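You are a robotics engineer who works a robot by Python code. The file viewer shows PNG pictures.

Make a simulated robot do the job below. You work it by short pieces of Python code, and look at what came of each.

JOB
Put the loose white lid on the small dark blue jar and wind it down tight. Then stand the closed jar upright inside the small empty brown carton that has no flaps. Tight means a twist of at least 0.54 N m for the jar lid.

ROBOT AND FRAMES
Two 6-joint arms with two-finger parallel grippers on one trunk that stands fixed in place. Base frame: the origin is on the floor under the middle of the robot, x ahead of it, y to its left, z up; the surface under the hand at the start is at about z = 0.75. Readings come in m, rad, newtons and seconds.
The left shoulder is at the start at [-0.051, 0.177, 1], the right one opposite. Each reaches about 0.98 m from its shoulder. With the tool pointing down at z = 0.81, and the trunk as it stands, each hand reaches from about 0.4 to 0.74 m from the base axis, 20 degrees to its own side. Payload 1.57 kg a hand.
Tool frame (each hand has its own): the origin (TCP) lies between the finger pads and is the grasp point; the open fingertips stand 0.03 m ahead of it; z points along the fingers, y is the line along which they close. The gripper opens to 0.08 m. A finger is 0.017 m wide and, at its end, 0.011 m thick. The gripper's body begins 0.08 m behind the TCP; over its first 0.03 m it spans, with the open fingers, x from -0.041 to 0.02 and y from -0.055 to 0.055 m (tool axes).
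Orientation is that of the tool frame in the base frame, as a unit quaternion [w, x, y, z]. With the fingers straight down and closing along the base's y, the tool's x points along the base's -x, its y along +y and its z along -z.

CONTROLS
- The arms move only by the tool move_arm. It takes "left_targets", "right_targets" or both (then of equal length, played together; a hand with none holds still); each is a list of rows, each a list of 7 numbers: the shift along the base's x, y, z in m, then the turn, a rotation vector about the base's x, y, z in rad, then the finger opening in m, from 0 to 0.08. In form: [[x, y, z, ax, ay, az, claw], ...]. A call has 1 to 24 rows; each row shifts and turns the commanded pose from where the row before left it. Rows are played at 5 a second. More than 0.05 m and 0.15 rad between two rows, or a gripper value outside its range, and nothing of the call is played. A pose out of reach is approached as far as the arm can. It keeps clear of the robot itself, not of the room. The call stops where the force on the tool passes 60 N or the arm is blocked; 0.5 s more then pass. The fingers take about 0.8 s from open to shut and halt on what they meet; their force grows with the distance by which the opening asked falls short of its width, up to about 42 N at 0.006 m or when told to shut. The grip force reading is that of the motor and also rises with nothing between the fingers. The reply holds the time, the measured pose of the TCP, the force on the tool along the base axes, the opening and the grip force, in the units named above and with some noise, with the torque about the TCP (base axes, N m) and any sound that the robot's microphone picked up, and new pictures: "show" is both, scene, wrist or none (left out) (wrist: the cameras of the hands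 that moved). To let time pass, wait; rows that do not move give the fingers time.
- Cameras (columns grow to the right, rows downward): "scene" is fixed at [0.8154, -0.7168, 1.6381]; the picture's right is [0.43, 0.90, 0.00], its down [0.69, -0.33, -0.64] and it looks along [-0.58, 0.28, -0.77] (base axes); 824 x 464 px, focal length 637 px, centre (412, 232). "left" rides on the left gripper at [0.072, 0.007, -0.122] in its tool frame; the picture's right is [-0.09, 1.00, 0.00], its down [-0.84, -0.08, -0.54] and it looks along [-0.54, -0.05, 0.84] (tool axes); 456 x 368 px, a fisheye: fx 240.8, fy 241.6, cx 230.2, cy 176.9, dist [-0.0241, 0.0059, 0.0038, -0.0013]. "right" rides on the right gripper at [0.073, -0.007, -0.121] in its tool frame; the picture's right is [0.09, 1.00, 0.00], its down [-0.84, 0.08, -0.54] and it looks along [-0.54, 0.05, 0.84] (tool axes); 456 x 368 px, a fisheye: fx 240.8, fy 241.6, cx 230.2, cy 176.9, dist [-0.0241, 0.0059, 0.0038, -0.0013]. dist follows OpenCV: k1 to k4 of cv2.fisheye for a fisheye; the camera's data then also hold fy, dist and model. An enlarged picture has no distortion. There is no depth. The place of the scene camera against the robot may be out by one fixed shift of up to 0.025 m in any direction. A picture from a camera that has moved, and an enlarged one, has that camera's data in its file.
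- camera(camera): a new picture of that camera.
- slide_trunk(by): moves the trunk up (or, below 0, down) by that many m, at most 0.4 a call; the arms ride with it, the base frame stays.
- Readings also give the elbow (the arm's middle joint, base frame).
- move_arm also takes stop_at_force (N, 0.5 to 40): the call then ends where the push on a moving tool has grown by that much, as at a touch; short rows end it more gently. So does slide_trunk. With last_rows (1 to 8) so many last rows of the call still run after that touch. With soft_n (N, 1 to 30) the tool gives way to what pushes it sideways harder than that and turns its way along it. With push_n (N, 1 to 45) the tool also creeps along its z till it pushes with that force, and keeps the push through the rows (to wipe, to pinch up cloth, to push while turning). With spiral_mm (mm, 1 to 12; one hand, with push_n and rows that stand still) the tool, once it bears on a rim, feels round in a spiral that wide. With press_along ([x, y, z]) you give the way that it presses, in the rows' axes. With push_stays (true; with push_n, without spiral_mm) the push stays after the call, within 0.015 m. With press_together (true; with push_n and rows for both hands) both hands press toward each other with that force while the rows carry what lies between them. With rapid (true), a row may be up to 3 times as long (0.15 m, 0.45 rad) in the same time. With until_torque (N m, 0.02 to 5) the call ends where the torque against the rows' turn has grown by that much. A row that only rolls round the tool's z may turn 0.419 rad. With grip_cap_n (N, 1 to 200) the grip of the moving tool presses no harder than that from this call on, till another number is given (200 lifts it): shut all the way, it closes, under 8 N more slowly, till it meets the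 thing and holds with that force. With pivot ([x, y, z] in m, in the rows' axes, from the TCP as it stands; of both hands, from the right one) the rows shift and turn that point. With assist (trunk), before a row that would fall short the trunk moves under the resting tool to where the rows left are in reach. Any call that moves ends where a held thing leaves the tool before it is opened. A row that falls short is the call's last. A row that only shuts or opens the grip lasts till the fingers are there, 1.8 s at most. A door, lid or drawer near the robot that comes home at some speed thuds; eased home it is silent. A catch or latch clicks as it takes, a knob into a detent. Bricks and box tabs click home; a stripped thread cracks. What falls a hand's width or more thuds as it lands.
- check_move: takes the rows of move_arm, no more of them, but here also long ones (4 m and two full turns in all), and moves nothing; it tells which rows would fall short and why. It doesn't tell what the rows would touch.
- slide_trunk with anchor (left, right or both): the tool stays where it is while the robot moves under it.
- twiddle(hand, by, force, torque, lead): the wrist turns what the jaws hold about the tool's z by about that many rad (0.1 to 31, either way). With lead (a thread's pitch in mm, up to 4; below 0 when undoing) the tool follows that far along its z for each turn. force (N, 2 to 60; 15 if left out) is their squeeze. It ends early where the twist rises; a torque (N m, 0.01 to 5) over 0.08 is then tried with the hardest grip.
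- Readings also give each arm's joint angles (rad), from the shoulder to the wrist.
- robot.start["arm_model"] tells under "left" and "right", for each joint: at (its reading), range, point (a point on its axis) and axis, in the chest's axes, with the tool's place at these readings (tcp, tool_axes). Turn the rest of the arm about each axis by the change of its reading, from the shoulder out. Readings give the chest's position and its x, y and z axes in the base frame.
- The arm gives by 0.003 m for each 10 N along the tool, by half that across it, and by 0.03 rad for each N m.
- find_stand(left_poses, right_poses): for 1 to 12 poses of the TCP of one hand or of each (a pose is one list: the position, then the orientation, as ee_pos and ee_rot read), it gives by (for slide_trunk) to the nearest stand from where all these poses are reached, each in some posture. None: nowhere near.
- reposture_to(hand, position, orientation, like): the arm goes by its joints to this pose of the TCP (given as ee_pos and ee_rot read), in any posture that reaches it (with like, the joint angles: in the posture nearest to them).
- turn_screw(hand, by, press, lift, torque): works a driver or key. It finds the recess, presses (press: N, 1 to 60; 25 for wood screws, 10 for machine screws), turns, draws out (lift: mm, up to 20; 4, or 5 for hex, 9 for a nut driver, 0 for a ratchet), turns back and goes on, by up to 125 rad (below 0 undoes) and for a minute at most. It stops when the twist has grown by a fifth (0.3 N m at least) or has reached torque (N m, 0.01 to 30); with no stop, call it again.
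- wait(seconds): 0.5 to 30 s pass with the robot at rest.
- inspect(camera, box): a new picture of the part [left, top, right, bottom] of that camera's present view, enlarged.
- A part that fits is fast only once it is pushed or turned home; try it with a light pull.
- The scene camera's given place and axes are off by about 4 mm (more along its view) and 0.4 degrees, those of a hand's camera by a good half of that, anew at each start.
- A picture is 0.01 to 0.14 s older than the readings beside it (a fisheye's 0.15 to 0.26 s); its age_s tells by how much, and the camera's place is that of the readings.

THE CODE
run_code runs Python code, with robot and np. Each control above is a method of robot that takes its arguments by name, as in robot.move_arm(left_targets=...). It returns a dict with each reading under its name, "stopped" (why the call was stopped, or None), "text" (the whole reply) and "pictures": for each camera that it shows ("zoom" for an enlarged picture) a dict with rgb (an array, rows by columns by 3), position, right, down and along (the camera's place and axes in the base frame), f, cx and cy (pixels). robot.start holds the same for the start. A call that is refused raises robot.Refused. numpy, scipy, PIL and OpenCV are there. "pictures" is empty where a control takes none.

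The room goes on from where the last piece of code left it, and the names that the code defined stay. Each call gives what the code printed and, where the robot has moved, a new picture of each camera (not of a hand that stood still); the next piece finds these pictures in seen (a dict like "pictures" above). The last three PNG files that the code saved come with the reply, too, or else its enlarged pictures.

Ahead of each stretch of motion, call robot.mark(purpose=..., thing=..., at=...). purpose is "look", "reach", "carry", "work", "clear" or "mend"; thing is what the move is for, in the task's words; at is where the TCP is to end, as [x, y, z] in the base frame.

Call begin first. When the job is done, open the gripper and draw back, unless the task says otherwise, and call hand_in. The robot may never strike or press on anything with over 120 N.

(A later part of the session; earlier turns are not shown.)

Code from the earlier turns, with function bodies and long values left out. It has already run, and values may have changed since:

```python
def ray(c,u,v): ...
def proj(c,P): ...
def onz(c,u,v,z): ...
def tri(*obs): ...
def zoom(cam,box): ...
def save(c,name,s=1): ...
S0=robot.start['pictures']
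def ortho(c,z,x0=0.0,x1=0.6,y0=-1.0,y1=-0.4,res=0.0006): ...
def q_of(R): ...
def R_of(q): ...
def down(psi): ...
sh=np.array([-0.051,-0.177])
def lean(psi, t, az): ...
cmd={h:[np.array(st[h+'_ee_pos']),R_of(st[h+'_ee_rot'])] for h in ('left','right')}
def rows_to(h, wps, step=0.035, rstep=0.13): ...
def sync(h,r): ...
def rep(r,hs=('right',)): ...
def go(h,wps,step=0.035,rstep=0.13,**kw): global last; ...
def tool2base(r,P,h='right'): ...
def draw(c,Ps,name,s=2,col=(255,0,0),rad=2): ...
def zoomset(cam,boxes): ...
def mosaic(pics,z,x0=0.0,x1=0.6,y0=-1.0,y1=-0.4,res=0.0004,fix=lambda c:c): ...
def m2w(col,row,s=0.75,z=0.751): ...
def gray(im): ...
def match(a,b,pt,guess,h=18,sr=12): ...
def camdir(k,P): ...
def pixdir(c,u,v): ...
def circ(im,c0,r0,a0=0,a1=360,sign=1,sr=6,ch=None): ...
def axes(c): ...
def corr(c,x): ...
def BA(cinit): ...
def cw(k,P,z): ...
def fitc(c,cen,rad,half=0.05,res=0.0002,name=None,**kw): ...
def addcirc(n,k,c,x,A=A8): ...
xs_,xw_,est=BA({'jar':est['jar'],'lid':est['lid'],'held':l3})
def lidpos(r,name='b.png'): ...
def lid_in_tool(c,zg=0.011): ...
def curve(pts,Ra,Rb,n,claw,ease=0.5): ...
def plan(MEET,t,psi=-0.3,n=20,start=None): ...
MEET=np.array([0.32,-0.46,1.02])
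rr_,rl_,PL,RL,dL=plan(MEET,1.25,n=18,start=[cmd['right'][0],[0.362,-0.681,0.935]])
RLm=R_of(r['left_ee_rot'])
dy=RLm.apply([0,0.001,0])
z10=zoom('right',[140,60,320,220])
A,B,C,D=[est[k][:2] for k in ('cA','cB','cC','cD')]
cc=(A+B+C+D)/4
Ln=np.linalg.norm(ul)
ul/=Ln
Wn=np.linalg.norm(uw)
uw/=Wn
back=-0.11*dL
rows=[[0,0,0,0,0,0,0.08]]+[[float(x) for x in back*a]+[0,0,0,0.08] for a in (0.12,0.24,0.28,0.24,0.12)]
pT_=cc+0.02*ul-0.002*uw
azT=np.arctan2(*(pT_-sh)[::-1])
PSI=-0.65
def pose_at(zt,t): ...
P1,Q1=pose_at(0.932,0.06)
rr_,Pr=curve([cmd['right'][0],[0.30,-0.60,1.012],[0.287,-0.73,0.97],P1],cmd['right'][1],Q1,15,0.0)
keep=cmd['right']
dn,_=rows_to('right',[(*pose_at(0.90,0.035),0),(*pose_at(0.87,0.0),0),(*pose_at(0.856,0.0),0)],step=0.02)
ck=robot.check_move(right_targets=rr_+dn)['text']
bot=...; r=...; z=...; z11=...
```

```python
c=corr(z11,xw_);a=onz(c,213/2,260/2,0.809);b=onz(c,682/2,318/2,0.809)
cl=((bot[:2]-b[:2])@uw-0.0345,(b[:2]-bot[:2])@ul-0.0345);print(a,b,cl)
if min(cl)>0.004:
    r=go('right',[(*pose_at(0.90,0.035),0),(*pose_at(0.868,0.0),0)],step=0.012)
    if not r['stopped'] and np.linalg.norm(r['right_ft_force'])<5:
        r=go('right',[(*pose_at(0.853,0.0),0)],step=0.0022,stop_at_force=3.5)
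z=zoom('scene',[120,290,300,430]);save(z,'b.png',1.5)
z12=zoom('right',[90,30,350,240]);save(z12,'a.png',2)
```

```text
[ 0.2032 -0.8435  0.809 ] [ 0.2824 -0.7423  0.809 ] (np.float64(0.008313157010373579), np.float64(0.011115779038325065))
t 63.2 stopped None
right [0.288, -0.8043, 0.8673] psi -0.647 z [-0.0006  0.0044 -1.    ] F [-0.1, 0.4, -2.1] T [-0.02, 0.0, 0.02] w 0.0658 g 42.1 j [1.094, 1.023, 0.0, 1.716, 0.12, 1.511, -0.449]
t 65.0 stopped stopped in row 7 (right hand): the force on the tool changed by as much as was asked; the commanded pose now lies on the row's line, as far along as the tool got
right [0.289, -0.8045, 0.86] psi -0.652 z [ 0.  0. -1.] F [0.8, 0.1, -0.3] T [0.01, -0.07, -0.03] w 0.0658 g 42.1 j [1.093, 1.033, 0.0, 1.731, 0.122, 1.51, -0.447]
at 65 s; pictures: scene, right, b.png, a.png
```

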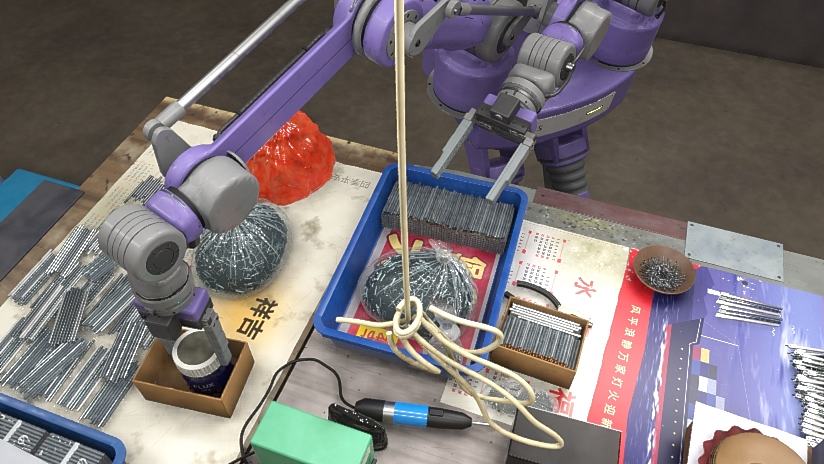

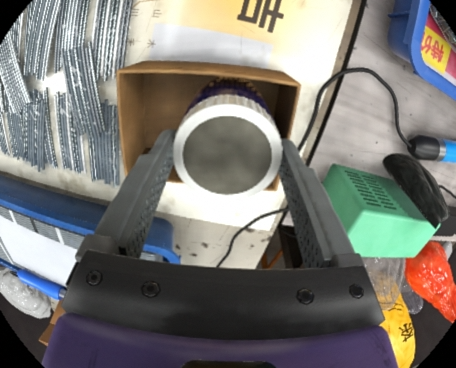

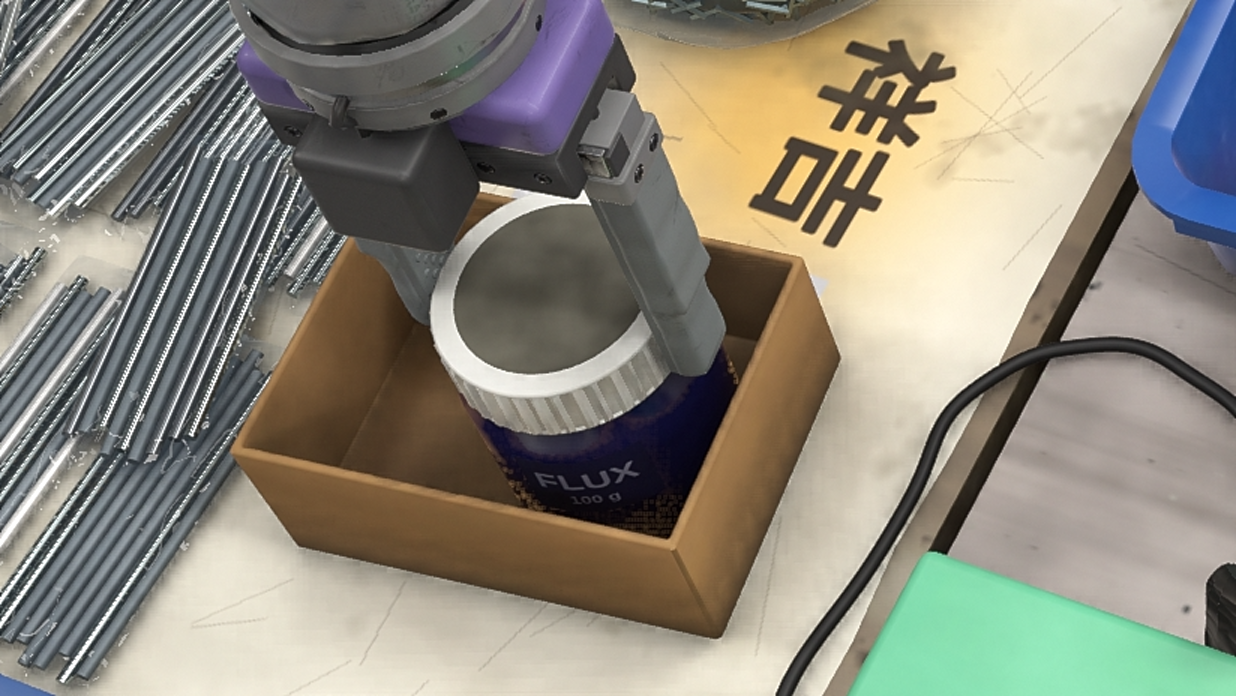

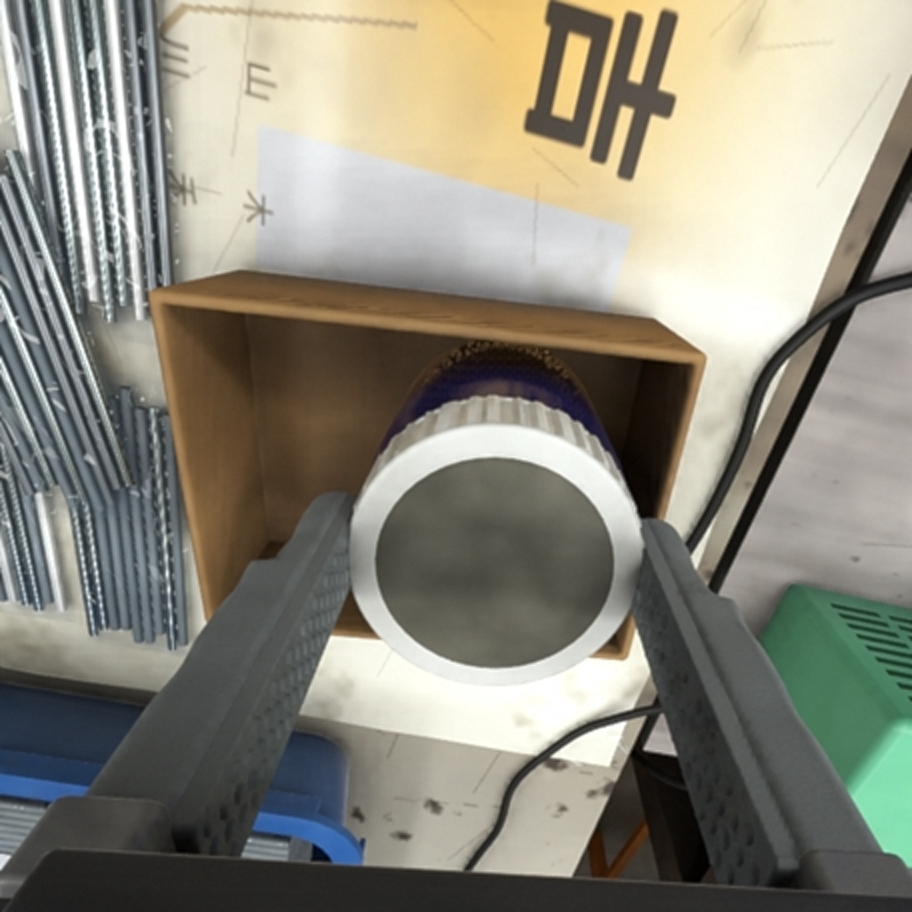

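```python
p=cmd['right'][0].copy();bx=np.r_[-uw,0]
wps=[(p+0.012*bx+[0,0,0.018],down(PSI),0.08),(p+0.03*bx+[0,0,0.04],down(PSI),0.08),(p+0.08*bx+[0,0.05,0.14],down(PSI),0.08)]
rows,end=rows_to('right',wps);rows=[[0,0,0,0,0,0,0.08]]+rows
ck=robot.check_move(right_targets=rows)['text'];print(ck)
if 'every row' in ck:
    robot.mark(purpose='clear',thing='closed jar in the carton',at=[float(x) for x in end[0]])
    r=robot.move_arm(right_targets=rows);rep(r,('right','left'))
z=zoom('scene',[120,290,300,430]);save(z,'b.png',1.5)
z=zoom('left',[100,25,190,105]);save(z['rgb'][::-1,::-1],'a.png',2)
now=robot.camera(camera='scene')['pictures']['scene'];save(np.vstack([S0['scene']['rgb'],now['rgb']]),'c.png',1.2)
```

```text
every row is in reach
t 67.1 stopped None
right [0.2254, -0.7013, 1.0045] psi -0.652 z [-0.0006 -0.0019 -1.    ] F [-0.7, 1.1, 0.2] T [0.0, -0.01, 0.0] w 0.0797 g 0.1 j [1.136, 0.503, 0.0, 1.703, 0.124, 1.513, -0.49]
left [0.2637, -0.3669, 0.9817] psi -1.047 z [ 0.4731 -0.8217 -0.3176] F [-0.1, -0.4, 0.4] T [0.01, 0.03, -0.04] w 0.0801 g 0.1 j [-1.065, 0.335, 0.0, 2.449, -0.192, 0.258, 0.08]
at 67 s; pictures: scene, right, b.png, a.png, c.png
```

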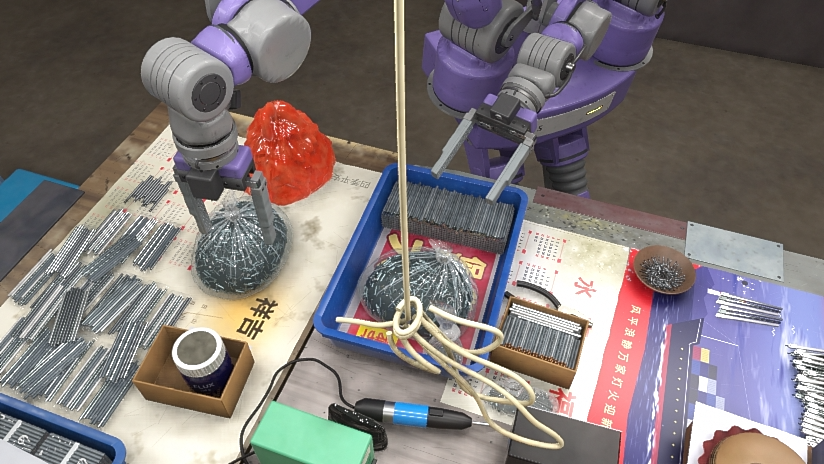

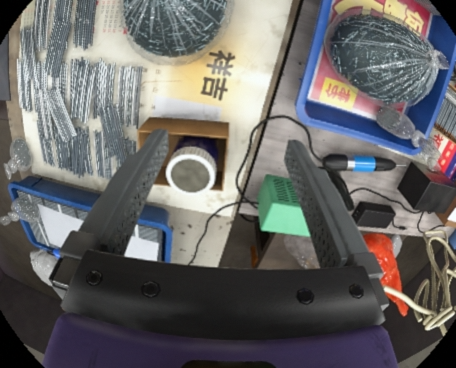

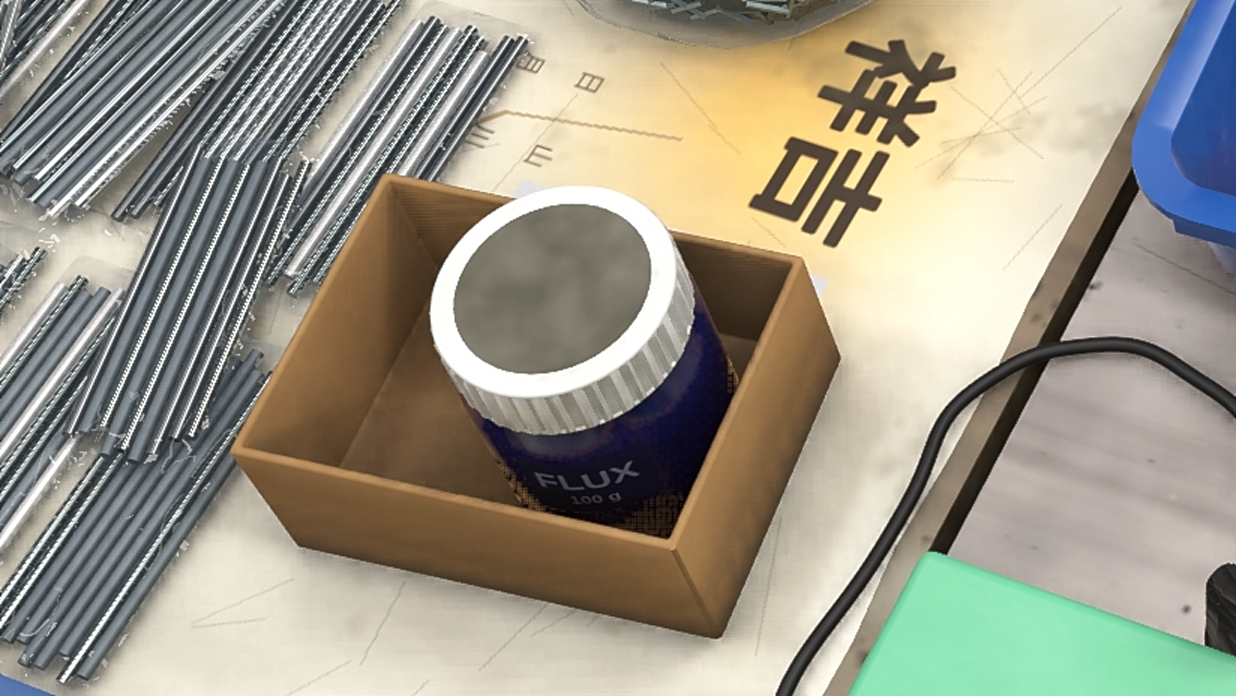

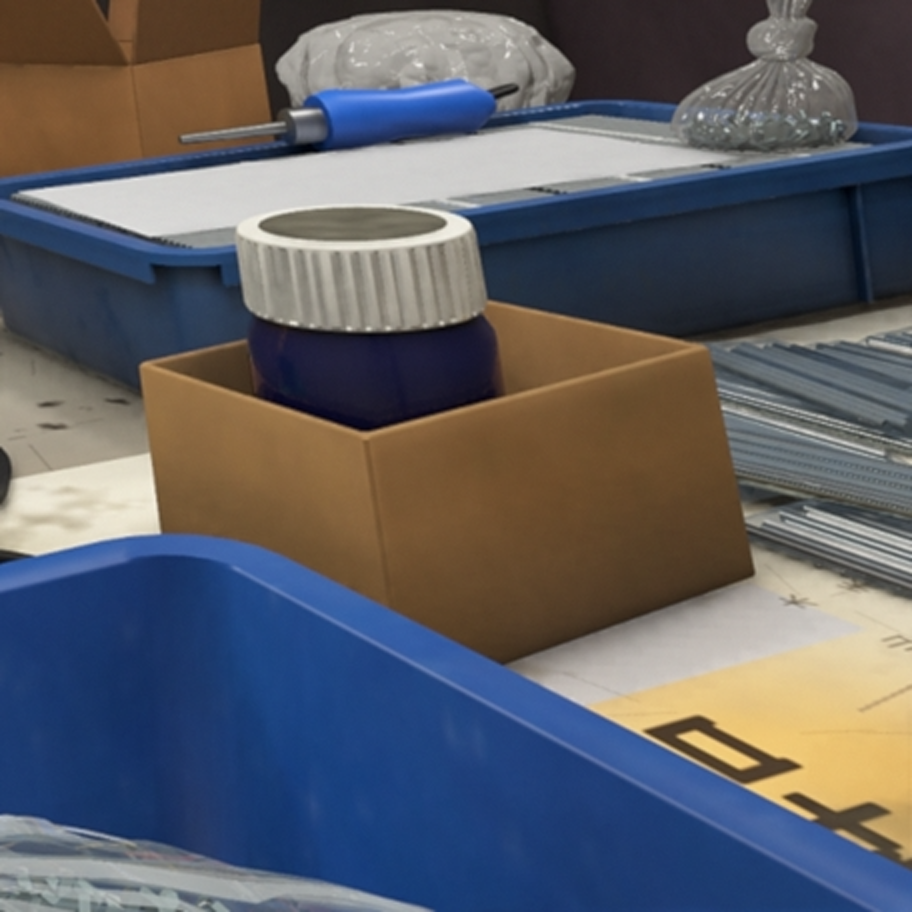

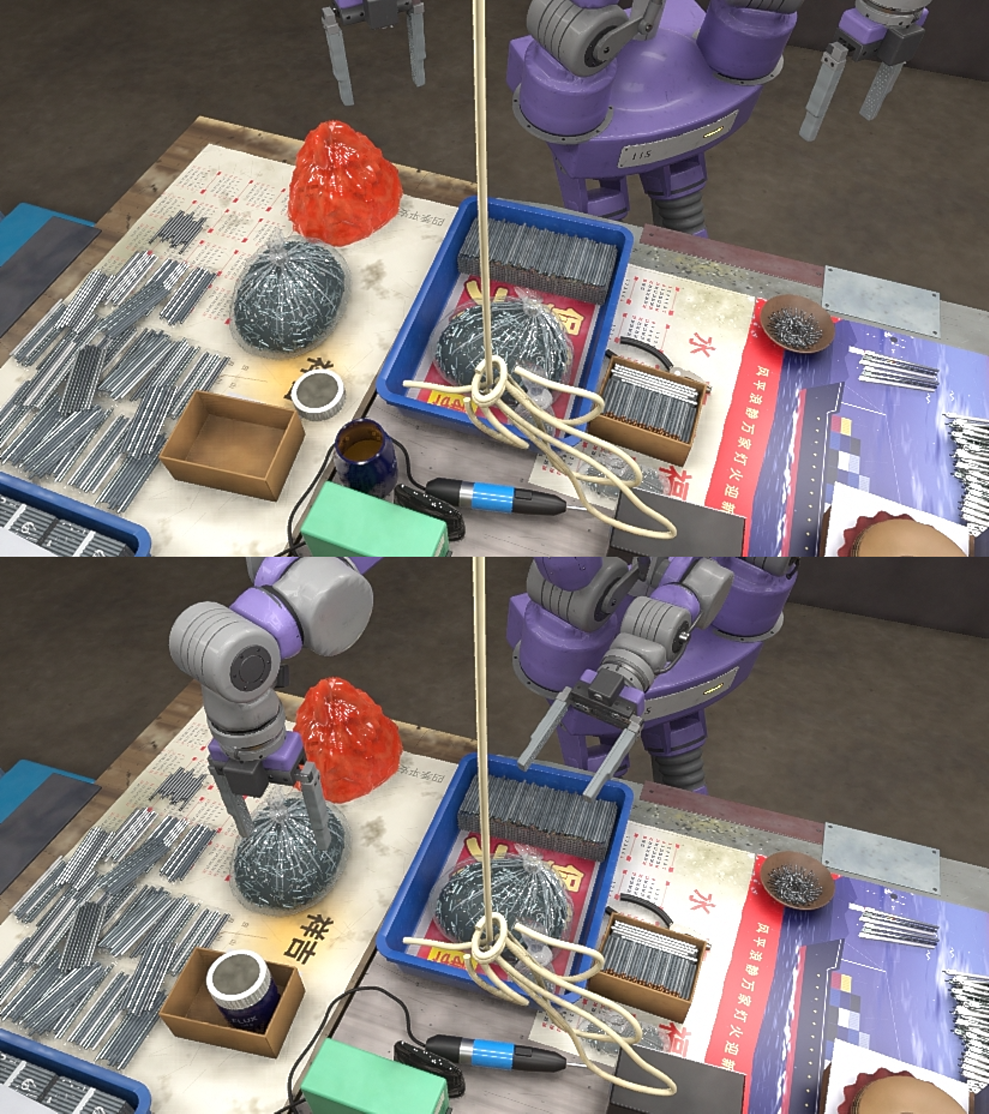

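Request:
hand_in()

```text
Handed in.
```

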